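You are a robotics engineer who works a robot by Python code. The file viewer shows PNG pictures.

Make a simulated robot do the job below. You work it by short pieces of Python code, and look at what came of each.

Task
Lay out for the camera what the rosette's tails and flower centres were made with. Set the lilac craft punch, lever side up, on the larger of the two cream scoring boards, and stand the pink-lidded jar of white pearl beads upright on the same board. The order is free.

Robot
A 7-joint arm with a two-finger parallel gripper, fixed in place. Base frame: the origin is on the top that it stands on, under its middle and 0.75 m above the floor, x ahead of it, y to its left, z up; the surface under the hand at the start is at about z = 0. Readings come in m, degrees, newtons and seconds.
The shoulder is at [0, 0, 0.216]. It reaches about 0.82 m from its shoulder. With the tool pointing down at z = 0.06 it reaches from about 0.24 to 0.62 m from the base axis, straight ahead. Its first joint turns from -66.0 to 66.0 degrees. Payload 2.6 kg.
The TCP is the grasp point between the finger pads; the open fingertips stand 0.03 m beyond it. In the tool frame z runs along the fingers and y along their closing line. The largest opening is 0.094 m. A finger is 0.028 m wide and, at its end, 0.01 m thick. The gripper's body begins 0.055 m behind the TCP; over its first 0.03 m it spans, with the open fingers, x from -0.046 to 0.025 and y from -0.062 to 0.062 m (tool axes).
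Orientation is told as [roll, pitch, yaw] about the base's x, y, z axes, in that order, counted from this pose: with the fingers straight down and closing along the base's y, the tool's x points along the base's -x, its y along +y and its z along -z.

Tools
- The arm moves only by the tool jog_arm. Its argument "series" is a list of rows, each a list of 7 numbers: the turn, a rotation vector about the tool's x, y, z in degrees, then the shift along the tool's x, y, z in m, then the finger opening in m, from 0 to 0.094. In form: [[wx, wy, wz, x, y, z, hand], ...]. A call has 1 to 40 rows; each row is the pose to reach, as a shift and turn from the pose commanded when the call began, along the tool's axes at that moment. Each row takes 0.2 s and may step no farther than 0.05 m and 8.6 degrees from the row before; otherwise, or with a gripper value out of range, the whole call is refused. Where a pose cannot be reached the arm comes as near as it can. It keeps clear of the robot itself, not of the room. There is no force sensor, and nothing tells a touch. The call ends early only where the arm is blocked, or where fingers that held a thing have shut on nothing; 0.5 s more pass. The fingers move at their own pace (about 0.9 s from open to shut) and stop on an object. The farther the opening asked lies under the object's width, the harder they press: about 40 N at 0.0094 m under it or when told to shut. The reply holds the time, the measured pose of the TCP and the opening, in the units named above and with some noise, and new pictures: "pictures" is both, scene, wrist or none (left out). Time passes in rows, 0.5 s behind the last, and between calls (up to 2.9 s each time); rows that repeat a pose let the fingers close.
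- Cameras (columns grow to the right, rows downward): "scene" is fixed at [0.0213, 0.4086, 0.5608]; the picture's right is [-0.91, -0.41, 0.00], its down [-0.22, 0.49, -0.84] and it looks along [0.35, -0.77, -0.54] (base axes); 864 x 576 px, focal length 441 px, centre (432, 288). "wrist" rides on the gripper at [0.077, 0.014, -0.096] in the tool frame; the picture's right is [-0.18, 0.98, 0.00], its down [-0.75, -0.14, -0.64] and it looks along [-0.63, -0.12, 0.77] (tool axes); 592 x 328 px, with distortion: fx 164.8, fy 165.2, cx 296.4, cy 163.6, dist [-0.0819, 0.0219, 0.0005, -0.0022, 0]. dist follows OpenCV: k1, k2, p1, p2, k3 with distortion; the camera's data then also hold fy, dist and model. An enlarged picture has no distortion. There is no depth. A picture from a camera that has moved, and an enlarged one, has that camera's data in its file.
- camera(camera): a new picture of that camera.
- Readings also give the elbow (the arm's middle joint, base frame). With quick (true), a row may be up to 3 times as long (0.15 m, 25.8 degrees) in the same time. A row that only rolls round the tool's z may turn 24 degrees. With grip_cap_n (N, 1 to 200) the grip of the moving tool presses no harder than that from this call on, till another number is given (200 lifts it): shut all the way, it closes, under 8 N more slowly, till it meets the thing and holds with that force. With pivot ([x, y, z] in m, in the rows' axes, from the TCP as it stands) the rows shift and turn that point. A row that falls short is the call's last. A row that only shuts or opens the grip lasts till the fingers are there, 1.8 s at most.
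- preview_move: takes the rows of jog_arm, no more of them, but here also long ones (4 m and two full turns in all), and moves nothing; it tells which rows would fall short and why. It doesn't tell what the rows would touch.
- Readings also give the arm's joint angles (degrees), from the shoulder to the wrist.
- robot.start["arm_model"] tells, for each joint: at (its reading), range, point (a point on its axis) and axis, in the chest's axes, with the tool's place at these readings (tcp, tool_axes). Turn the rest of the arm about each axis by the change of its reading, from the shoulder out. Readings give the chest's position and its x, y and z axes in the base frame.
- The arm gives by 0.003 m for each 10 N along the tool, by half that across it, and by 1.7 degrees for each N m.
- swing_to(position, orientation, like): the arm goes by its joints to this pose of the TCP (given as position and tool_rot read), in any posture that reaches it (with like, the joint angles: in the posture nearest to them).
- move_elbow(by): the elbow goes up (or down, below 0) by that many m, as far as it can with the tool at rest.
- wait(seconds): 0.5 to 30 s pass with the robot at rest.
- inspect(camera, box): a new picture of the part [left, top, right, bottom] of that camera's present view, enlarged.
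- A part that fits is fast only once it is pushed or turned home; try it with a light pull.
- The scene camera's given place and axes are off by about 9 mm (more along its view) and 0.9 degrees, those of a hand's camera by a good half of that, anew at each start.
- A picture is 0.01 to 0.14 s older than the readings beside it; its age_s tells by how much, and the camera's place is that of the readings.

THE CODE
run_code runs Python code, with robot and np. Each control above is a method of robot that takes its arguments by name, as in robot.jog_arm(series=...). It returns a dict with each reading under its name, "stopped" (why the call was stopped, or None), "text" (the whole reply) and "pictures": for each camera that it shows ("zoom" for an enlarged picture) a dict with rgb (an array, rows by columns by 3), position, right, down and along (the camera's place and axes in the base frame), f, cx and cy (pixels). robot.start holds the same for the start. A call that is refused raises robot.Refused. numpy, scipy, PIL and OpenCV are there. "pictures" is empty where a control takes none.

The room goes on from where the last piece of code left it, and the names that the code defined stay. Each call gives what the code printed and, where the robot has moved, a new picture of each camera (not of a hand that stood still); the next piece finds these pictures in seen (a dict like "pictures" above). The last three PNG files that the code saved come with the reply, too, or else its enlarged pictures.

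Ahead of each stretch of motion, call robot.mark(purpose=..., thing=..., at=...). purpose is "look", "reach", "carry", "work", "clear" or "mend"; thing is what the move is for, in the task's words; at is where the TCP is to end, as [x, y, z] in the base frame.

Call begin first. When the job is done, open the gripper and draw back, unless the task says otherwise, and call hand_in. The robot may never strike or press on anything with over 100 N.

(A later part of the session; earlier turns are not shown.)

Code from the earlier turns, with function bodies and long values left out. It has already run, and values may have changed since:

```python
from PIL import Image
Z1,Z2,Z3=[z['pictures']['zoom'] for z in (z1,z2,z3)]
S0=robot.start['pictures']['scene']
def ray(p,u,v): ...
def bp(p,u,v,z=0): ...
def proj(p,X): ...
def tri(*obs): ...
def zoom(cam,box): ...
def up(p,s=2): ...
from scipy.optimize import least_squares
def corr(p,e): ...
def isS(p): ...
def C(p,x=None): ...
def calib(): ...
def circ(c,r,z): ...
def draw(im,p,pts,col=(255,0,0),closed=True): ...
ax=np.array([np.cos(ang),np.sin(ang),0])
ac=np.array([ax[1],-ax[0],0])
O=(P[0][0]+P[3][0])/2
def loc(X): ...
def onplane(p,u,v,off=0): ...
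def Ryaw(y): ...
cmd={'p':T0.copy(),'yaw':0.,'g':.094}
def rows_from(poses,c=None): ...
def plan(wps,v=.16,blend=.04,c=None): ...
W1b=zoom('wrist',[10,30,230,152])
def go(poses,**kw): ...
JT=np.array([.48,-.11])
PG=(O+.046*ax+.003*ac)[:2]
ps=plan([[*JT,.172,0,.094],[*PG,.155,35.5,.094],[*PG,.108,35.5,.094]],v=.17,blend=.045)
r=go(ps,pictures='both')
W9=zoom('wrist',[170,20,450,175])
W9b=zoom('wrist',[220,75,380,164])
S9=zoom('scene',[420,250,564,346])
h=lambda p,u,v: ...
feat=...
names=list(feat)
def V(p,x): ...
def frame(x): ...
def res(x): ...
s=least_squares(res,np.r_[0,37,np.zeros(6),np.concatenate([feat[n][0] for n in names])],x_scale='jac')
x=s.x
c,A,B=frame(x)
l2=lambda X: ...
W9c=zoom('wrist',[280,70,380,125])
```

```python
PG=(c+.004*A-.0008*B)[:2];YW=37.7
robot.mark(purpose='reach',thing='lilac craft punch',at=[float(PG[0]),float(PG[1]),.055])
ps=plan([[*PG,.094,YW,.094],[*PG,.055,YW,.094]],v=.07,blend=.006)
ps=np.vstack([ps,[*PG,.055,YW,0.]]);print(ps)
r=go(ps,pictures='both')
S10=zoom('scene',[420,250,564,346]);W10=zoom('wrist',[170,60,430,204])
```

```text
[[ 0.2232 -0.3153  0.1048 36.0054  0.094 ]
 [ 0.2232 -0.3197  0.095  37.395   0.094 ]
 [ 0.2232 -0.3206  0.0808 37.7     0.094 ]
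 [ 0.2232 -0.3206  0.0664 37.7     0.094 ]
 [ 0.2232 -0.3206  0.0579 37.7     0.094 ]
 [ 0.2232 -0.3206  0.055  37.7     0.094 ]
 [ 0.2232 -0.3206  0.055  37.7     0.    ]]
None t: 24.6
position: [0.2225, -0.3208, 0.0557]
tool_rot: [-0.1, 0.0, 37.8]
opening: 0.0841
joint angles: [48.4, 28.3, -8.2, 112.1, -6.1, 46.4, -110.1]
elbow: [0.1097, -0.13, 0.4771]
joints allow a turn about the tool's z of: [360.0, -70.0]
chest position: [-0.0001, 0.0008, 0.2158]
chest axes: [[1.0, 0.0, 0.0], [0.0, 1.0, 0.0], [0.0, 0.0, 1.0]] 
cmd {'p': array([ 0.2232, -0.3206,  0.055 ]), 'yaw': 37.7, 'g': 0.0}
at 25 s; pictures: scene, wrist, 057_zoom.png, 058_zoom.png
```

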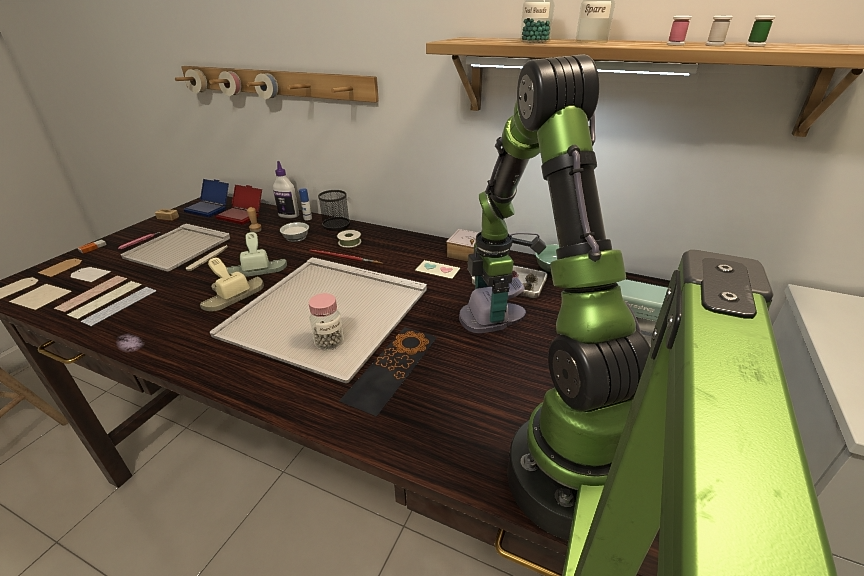

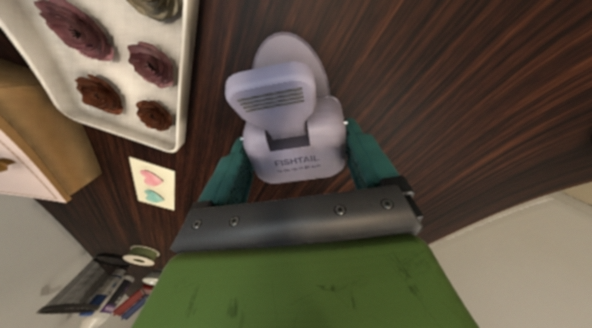

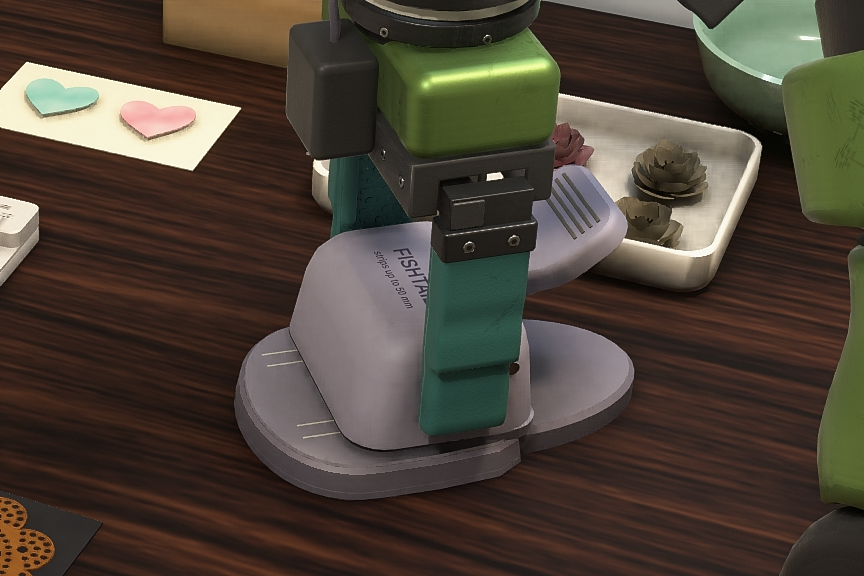

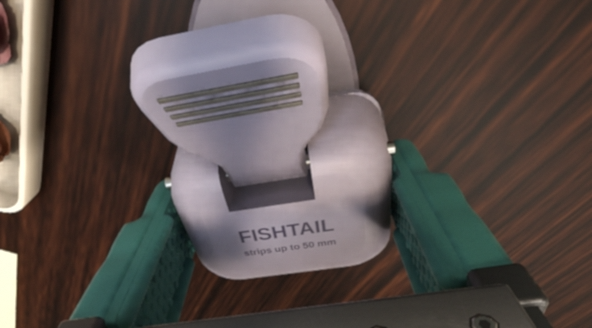

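```python
PT=np.array([.515,-.235])
robot.mark(purpose='carry',thing='lilac craft punch',at=[.515,-.235,.063])
r=go(np.array([[*PG,z,YW,0] for z in (.058,.065,.072)]),pictures='both')
S11=zoom('scene',[420,250,564,346]);W11=zoom('wrist',[170,60,430,204])
```

```text
None t: 25.7
position: [0.2222, -0.32, 0.0725]
tool_rot: [0.0, 0.0, 37.8]
opening: 0.0841
joint angles: [48.2, 26.1, -8.5, 111.9, -7.4, 49.3, -110.6]
elbow: [0.1027, -0.1253, 0.4841]
joints allow a turn about the tool's z of: [360.0, -70.0]
chest position: [-0.0001, 0.0008, 0.2158]
chest axes: [[1.0, 0.0, 0.0], [0.0, 1.0, 0.0], [0.0, 0.0, 1.0]] 
cmd {'p': array([ 0.2232, -0.3206,  0.072 ]), 'yaw': 37.7, 'g': 0.0}
at 26 s; pictures: scene, wrist, 061_zoom.png, 062_zoom.png
```

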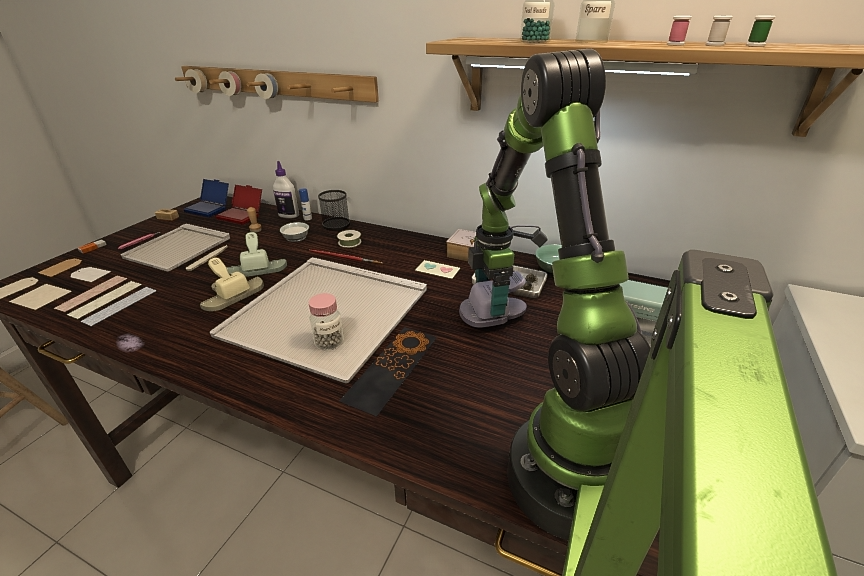

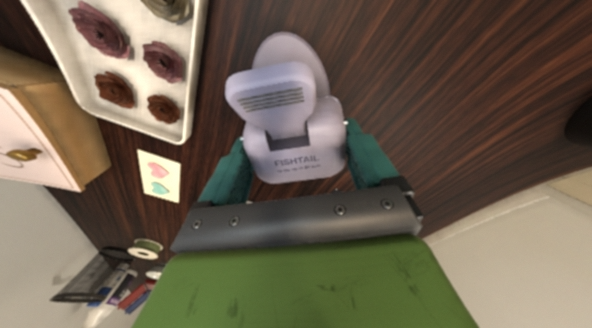

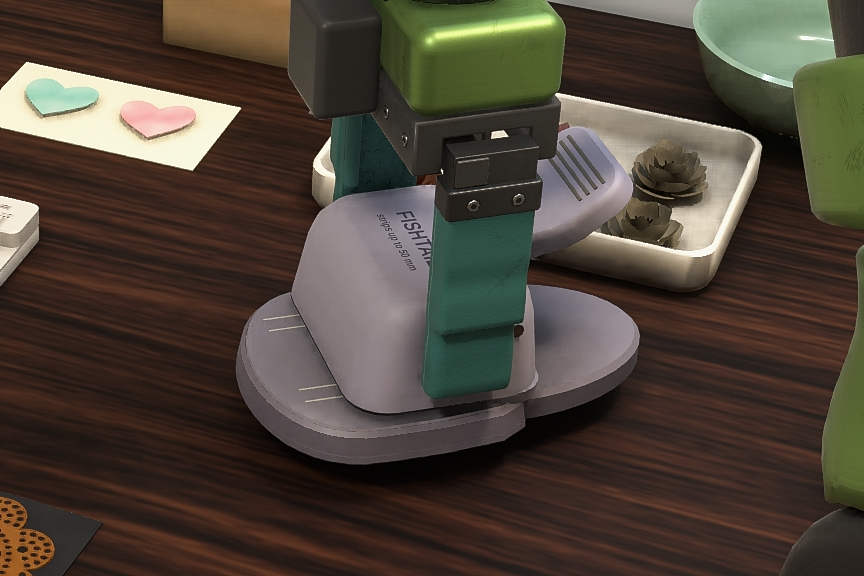

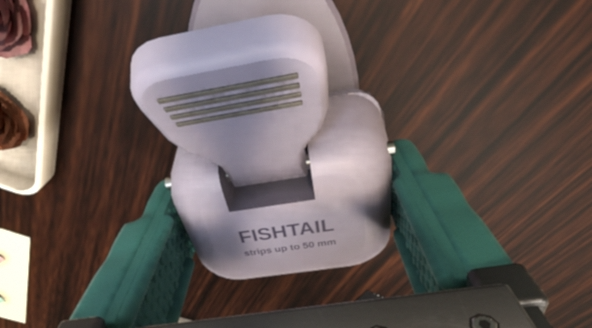

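```python
PT=np.array([.522,-.243])
robot.mark(purpose='carry',thing='lilac craft punch',at=[.522,-.243,.063])
ps=plan([[.245,-.314,.097,YW,0],[*PT,.097,YW,0],[*PT,.066,YW,0]],v=.13,blend=.03)
ps=np.vstack([ps,[*PT,.062,YW,0.]])
pv=robot.preview_move(series=rows_from(ps))['text'];print(pv)
assert 'every row is in reach' in pv
r=go(ps,pictures='both')
S12=zoom('scene',[275,235,419,331]);W12=zoom('wrist',[170,20,450,175])
```

```text
every row is in reach
None t: 29.5
position: [0.5219, -0.2435, 0.0646]
tool_rot: [-0.1, 0.0, 37.6]
opening: 0.0841
joint angles: [22.8, 58.2, -4.7, 53.9, -18.6, 80.3, -87.4]
elbow: [0.2543, -0.1097, 0.3567]
joints allow a turn about the tool's z of: [300.0, -90.0]
chest position: [-0.0001, 0.0008, 0.2158]
chest axes: [[1.0, 0.0, 0.0], [0.0, 1.0, 0.0], [0.0, 0.0, 1.0]] 
cmd {'p': array([ 0.522, -0.243,  0.062]), 'yaw': 37.7, 'g': 0.0}
at 30 s; pictures: scene, wrist, 066_zoom.png, 067_zoom.png
```

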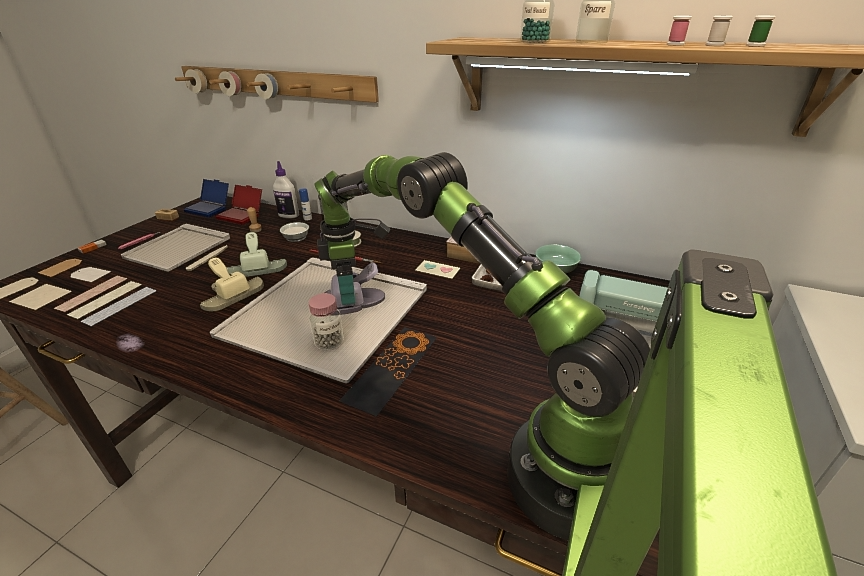

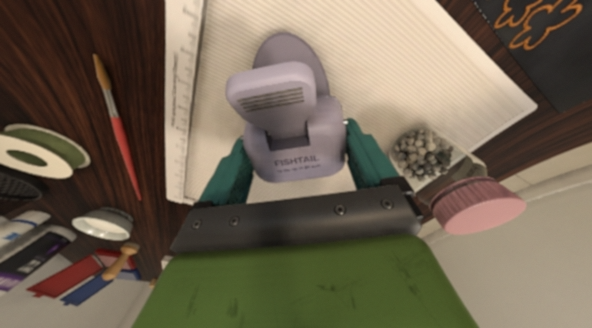

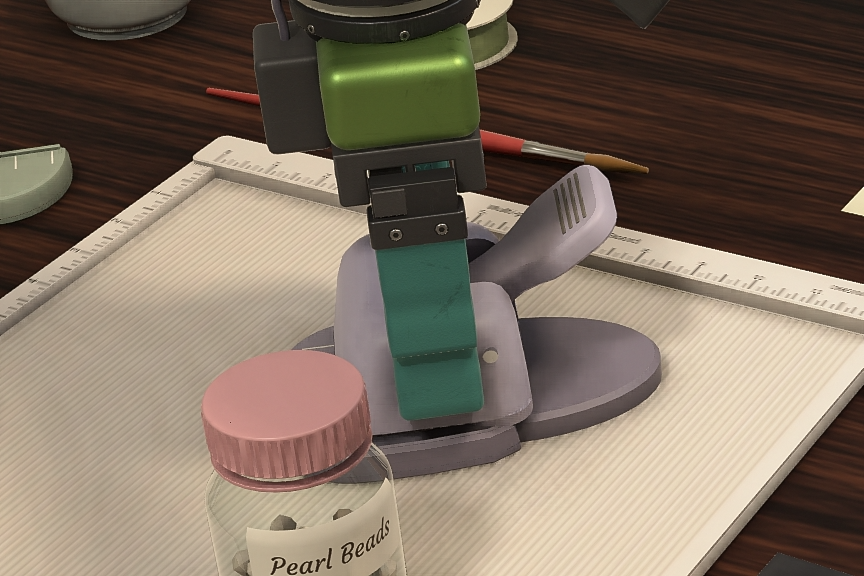

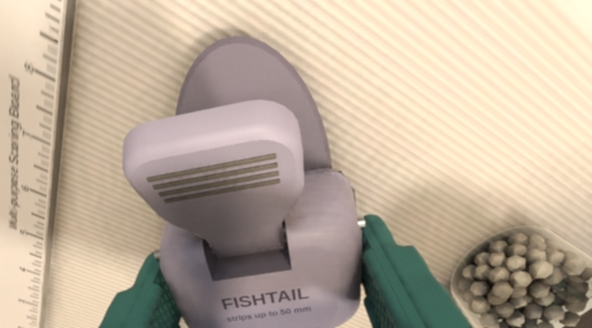

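```python
robot.mark(purpose='clear',thing='lilac craft punch',at=[.49,-.23,.23])
c2=dict(cmd);c2['g']=.094
ps=np.vstack([[*PT,.062,YW,.094],plan([[*PT,.16,YW,.094],[.49,-.23,.23,YW,.094]],v=.14,blend=.03,c=c2)])
pv=robot.preview_move(series=rows_from(ps))['text'];print(pv)
assert 'every row is in reach' in pv
r=go(ps,pictures='both')
S13=zoom('scene',[190,230,460,410]);W13=zoom('wrist',[150,20,470,197])
Image.fromarray(S13['rgb']).save('a.png');Image.fromarray(up(W13)).save('b.png')
Image.fromarray(np.clip(np.abs(r['pictures']['scene']['rgb'].astype(int)-S0['rgb'])*2,0,255).astype(np.uint8)).save('c.png')
```

```text
every row is in reach
None t: 32.8
position: [0.4881, -0.2293, 0.2298]
tool_rot: [-0.1, 0.0, 37.6]
opening: 0.0942
joint angles: [21.9, 42.1, -6.9, 52.7, -27.6, 103.0, -97.2]
elbow: [0.2133, -0.0869, 0.4294]
joints allow a turn about the tool's z of: [330.0, -80.0]
chest position: [-0.0001, 0.0008, 0.2158]
chest axes: [[1.0, 0.0, 0.0], [0.0, 1.0, 0.0], [0.0, 0.0, 1.0]] 
cmd {'p': array([ 0.49, -0.23,  0.23]), 'yaw': 37.7, 'g': 0.094}
at 33 s; pictures: scene, wrist, a.png, b.png, c.png
```

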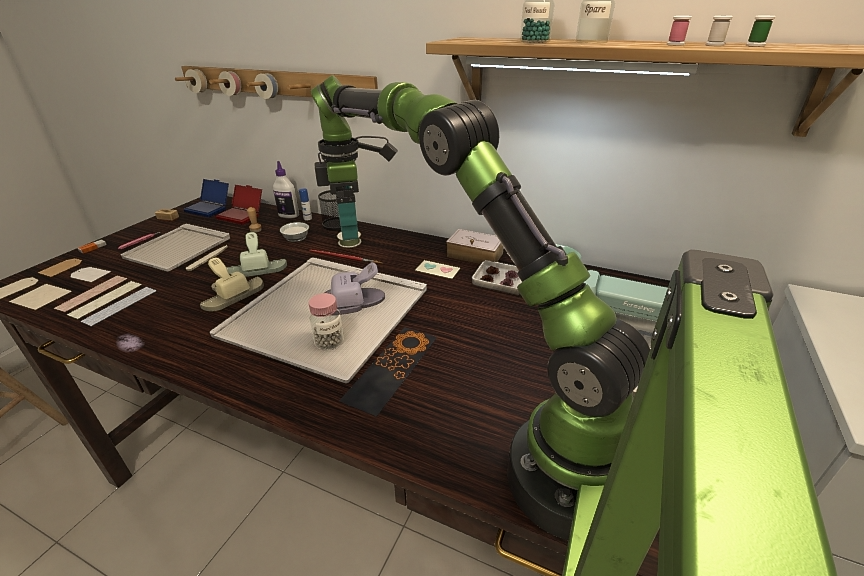

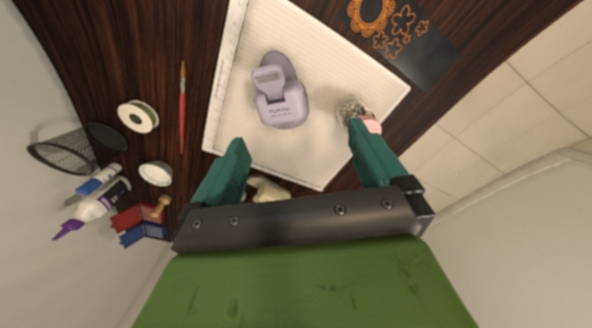

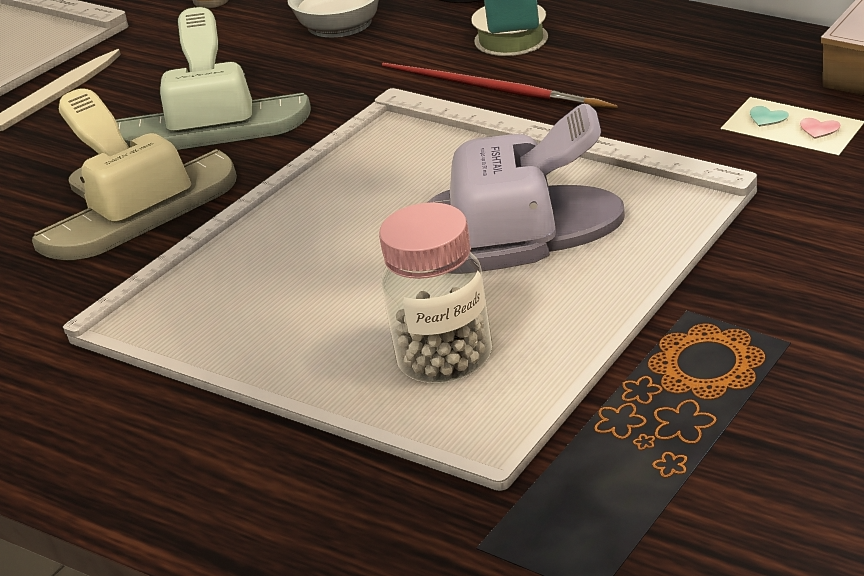

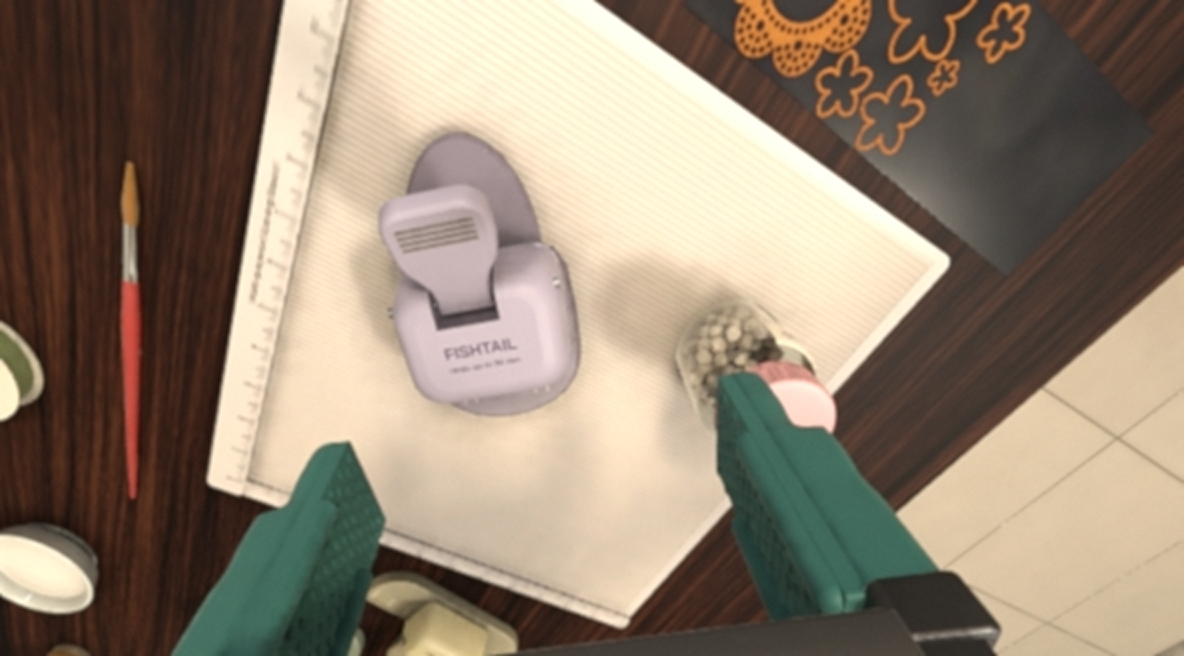

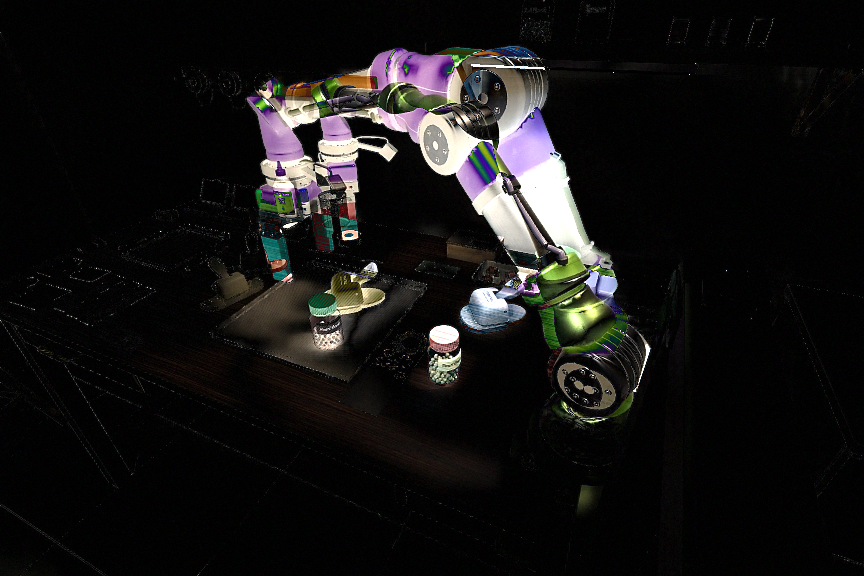

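Request:
hand_in()

```text
Handed in.
```

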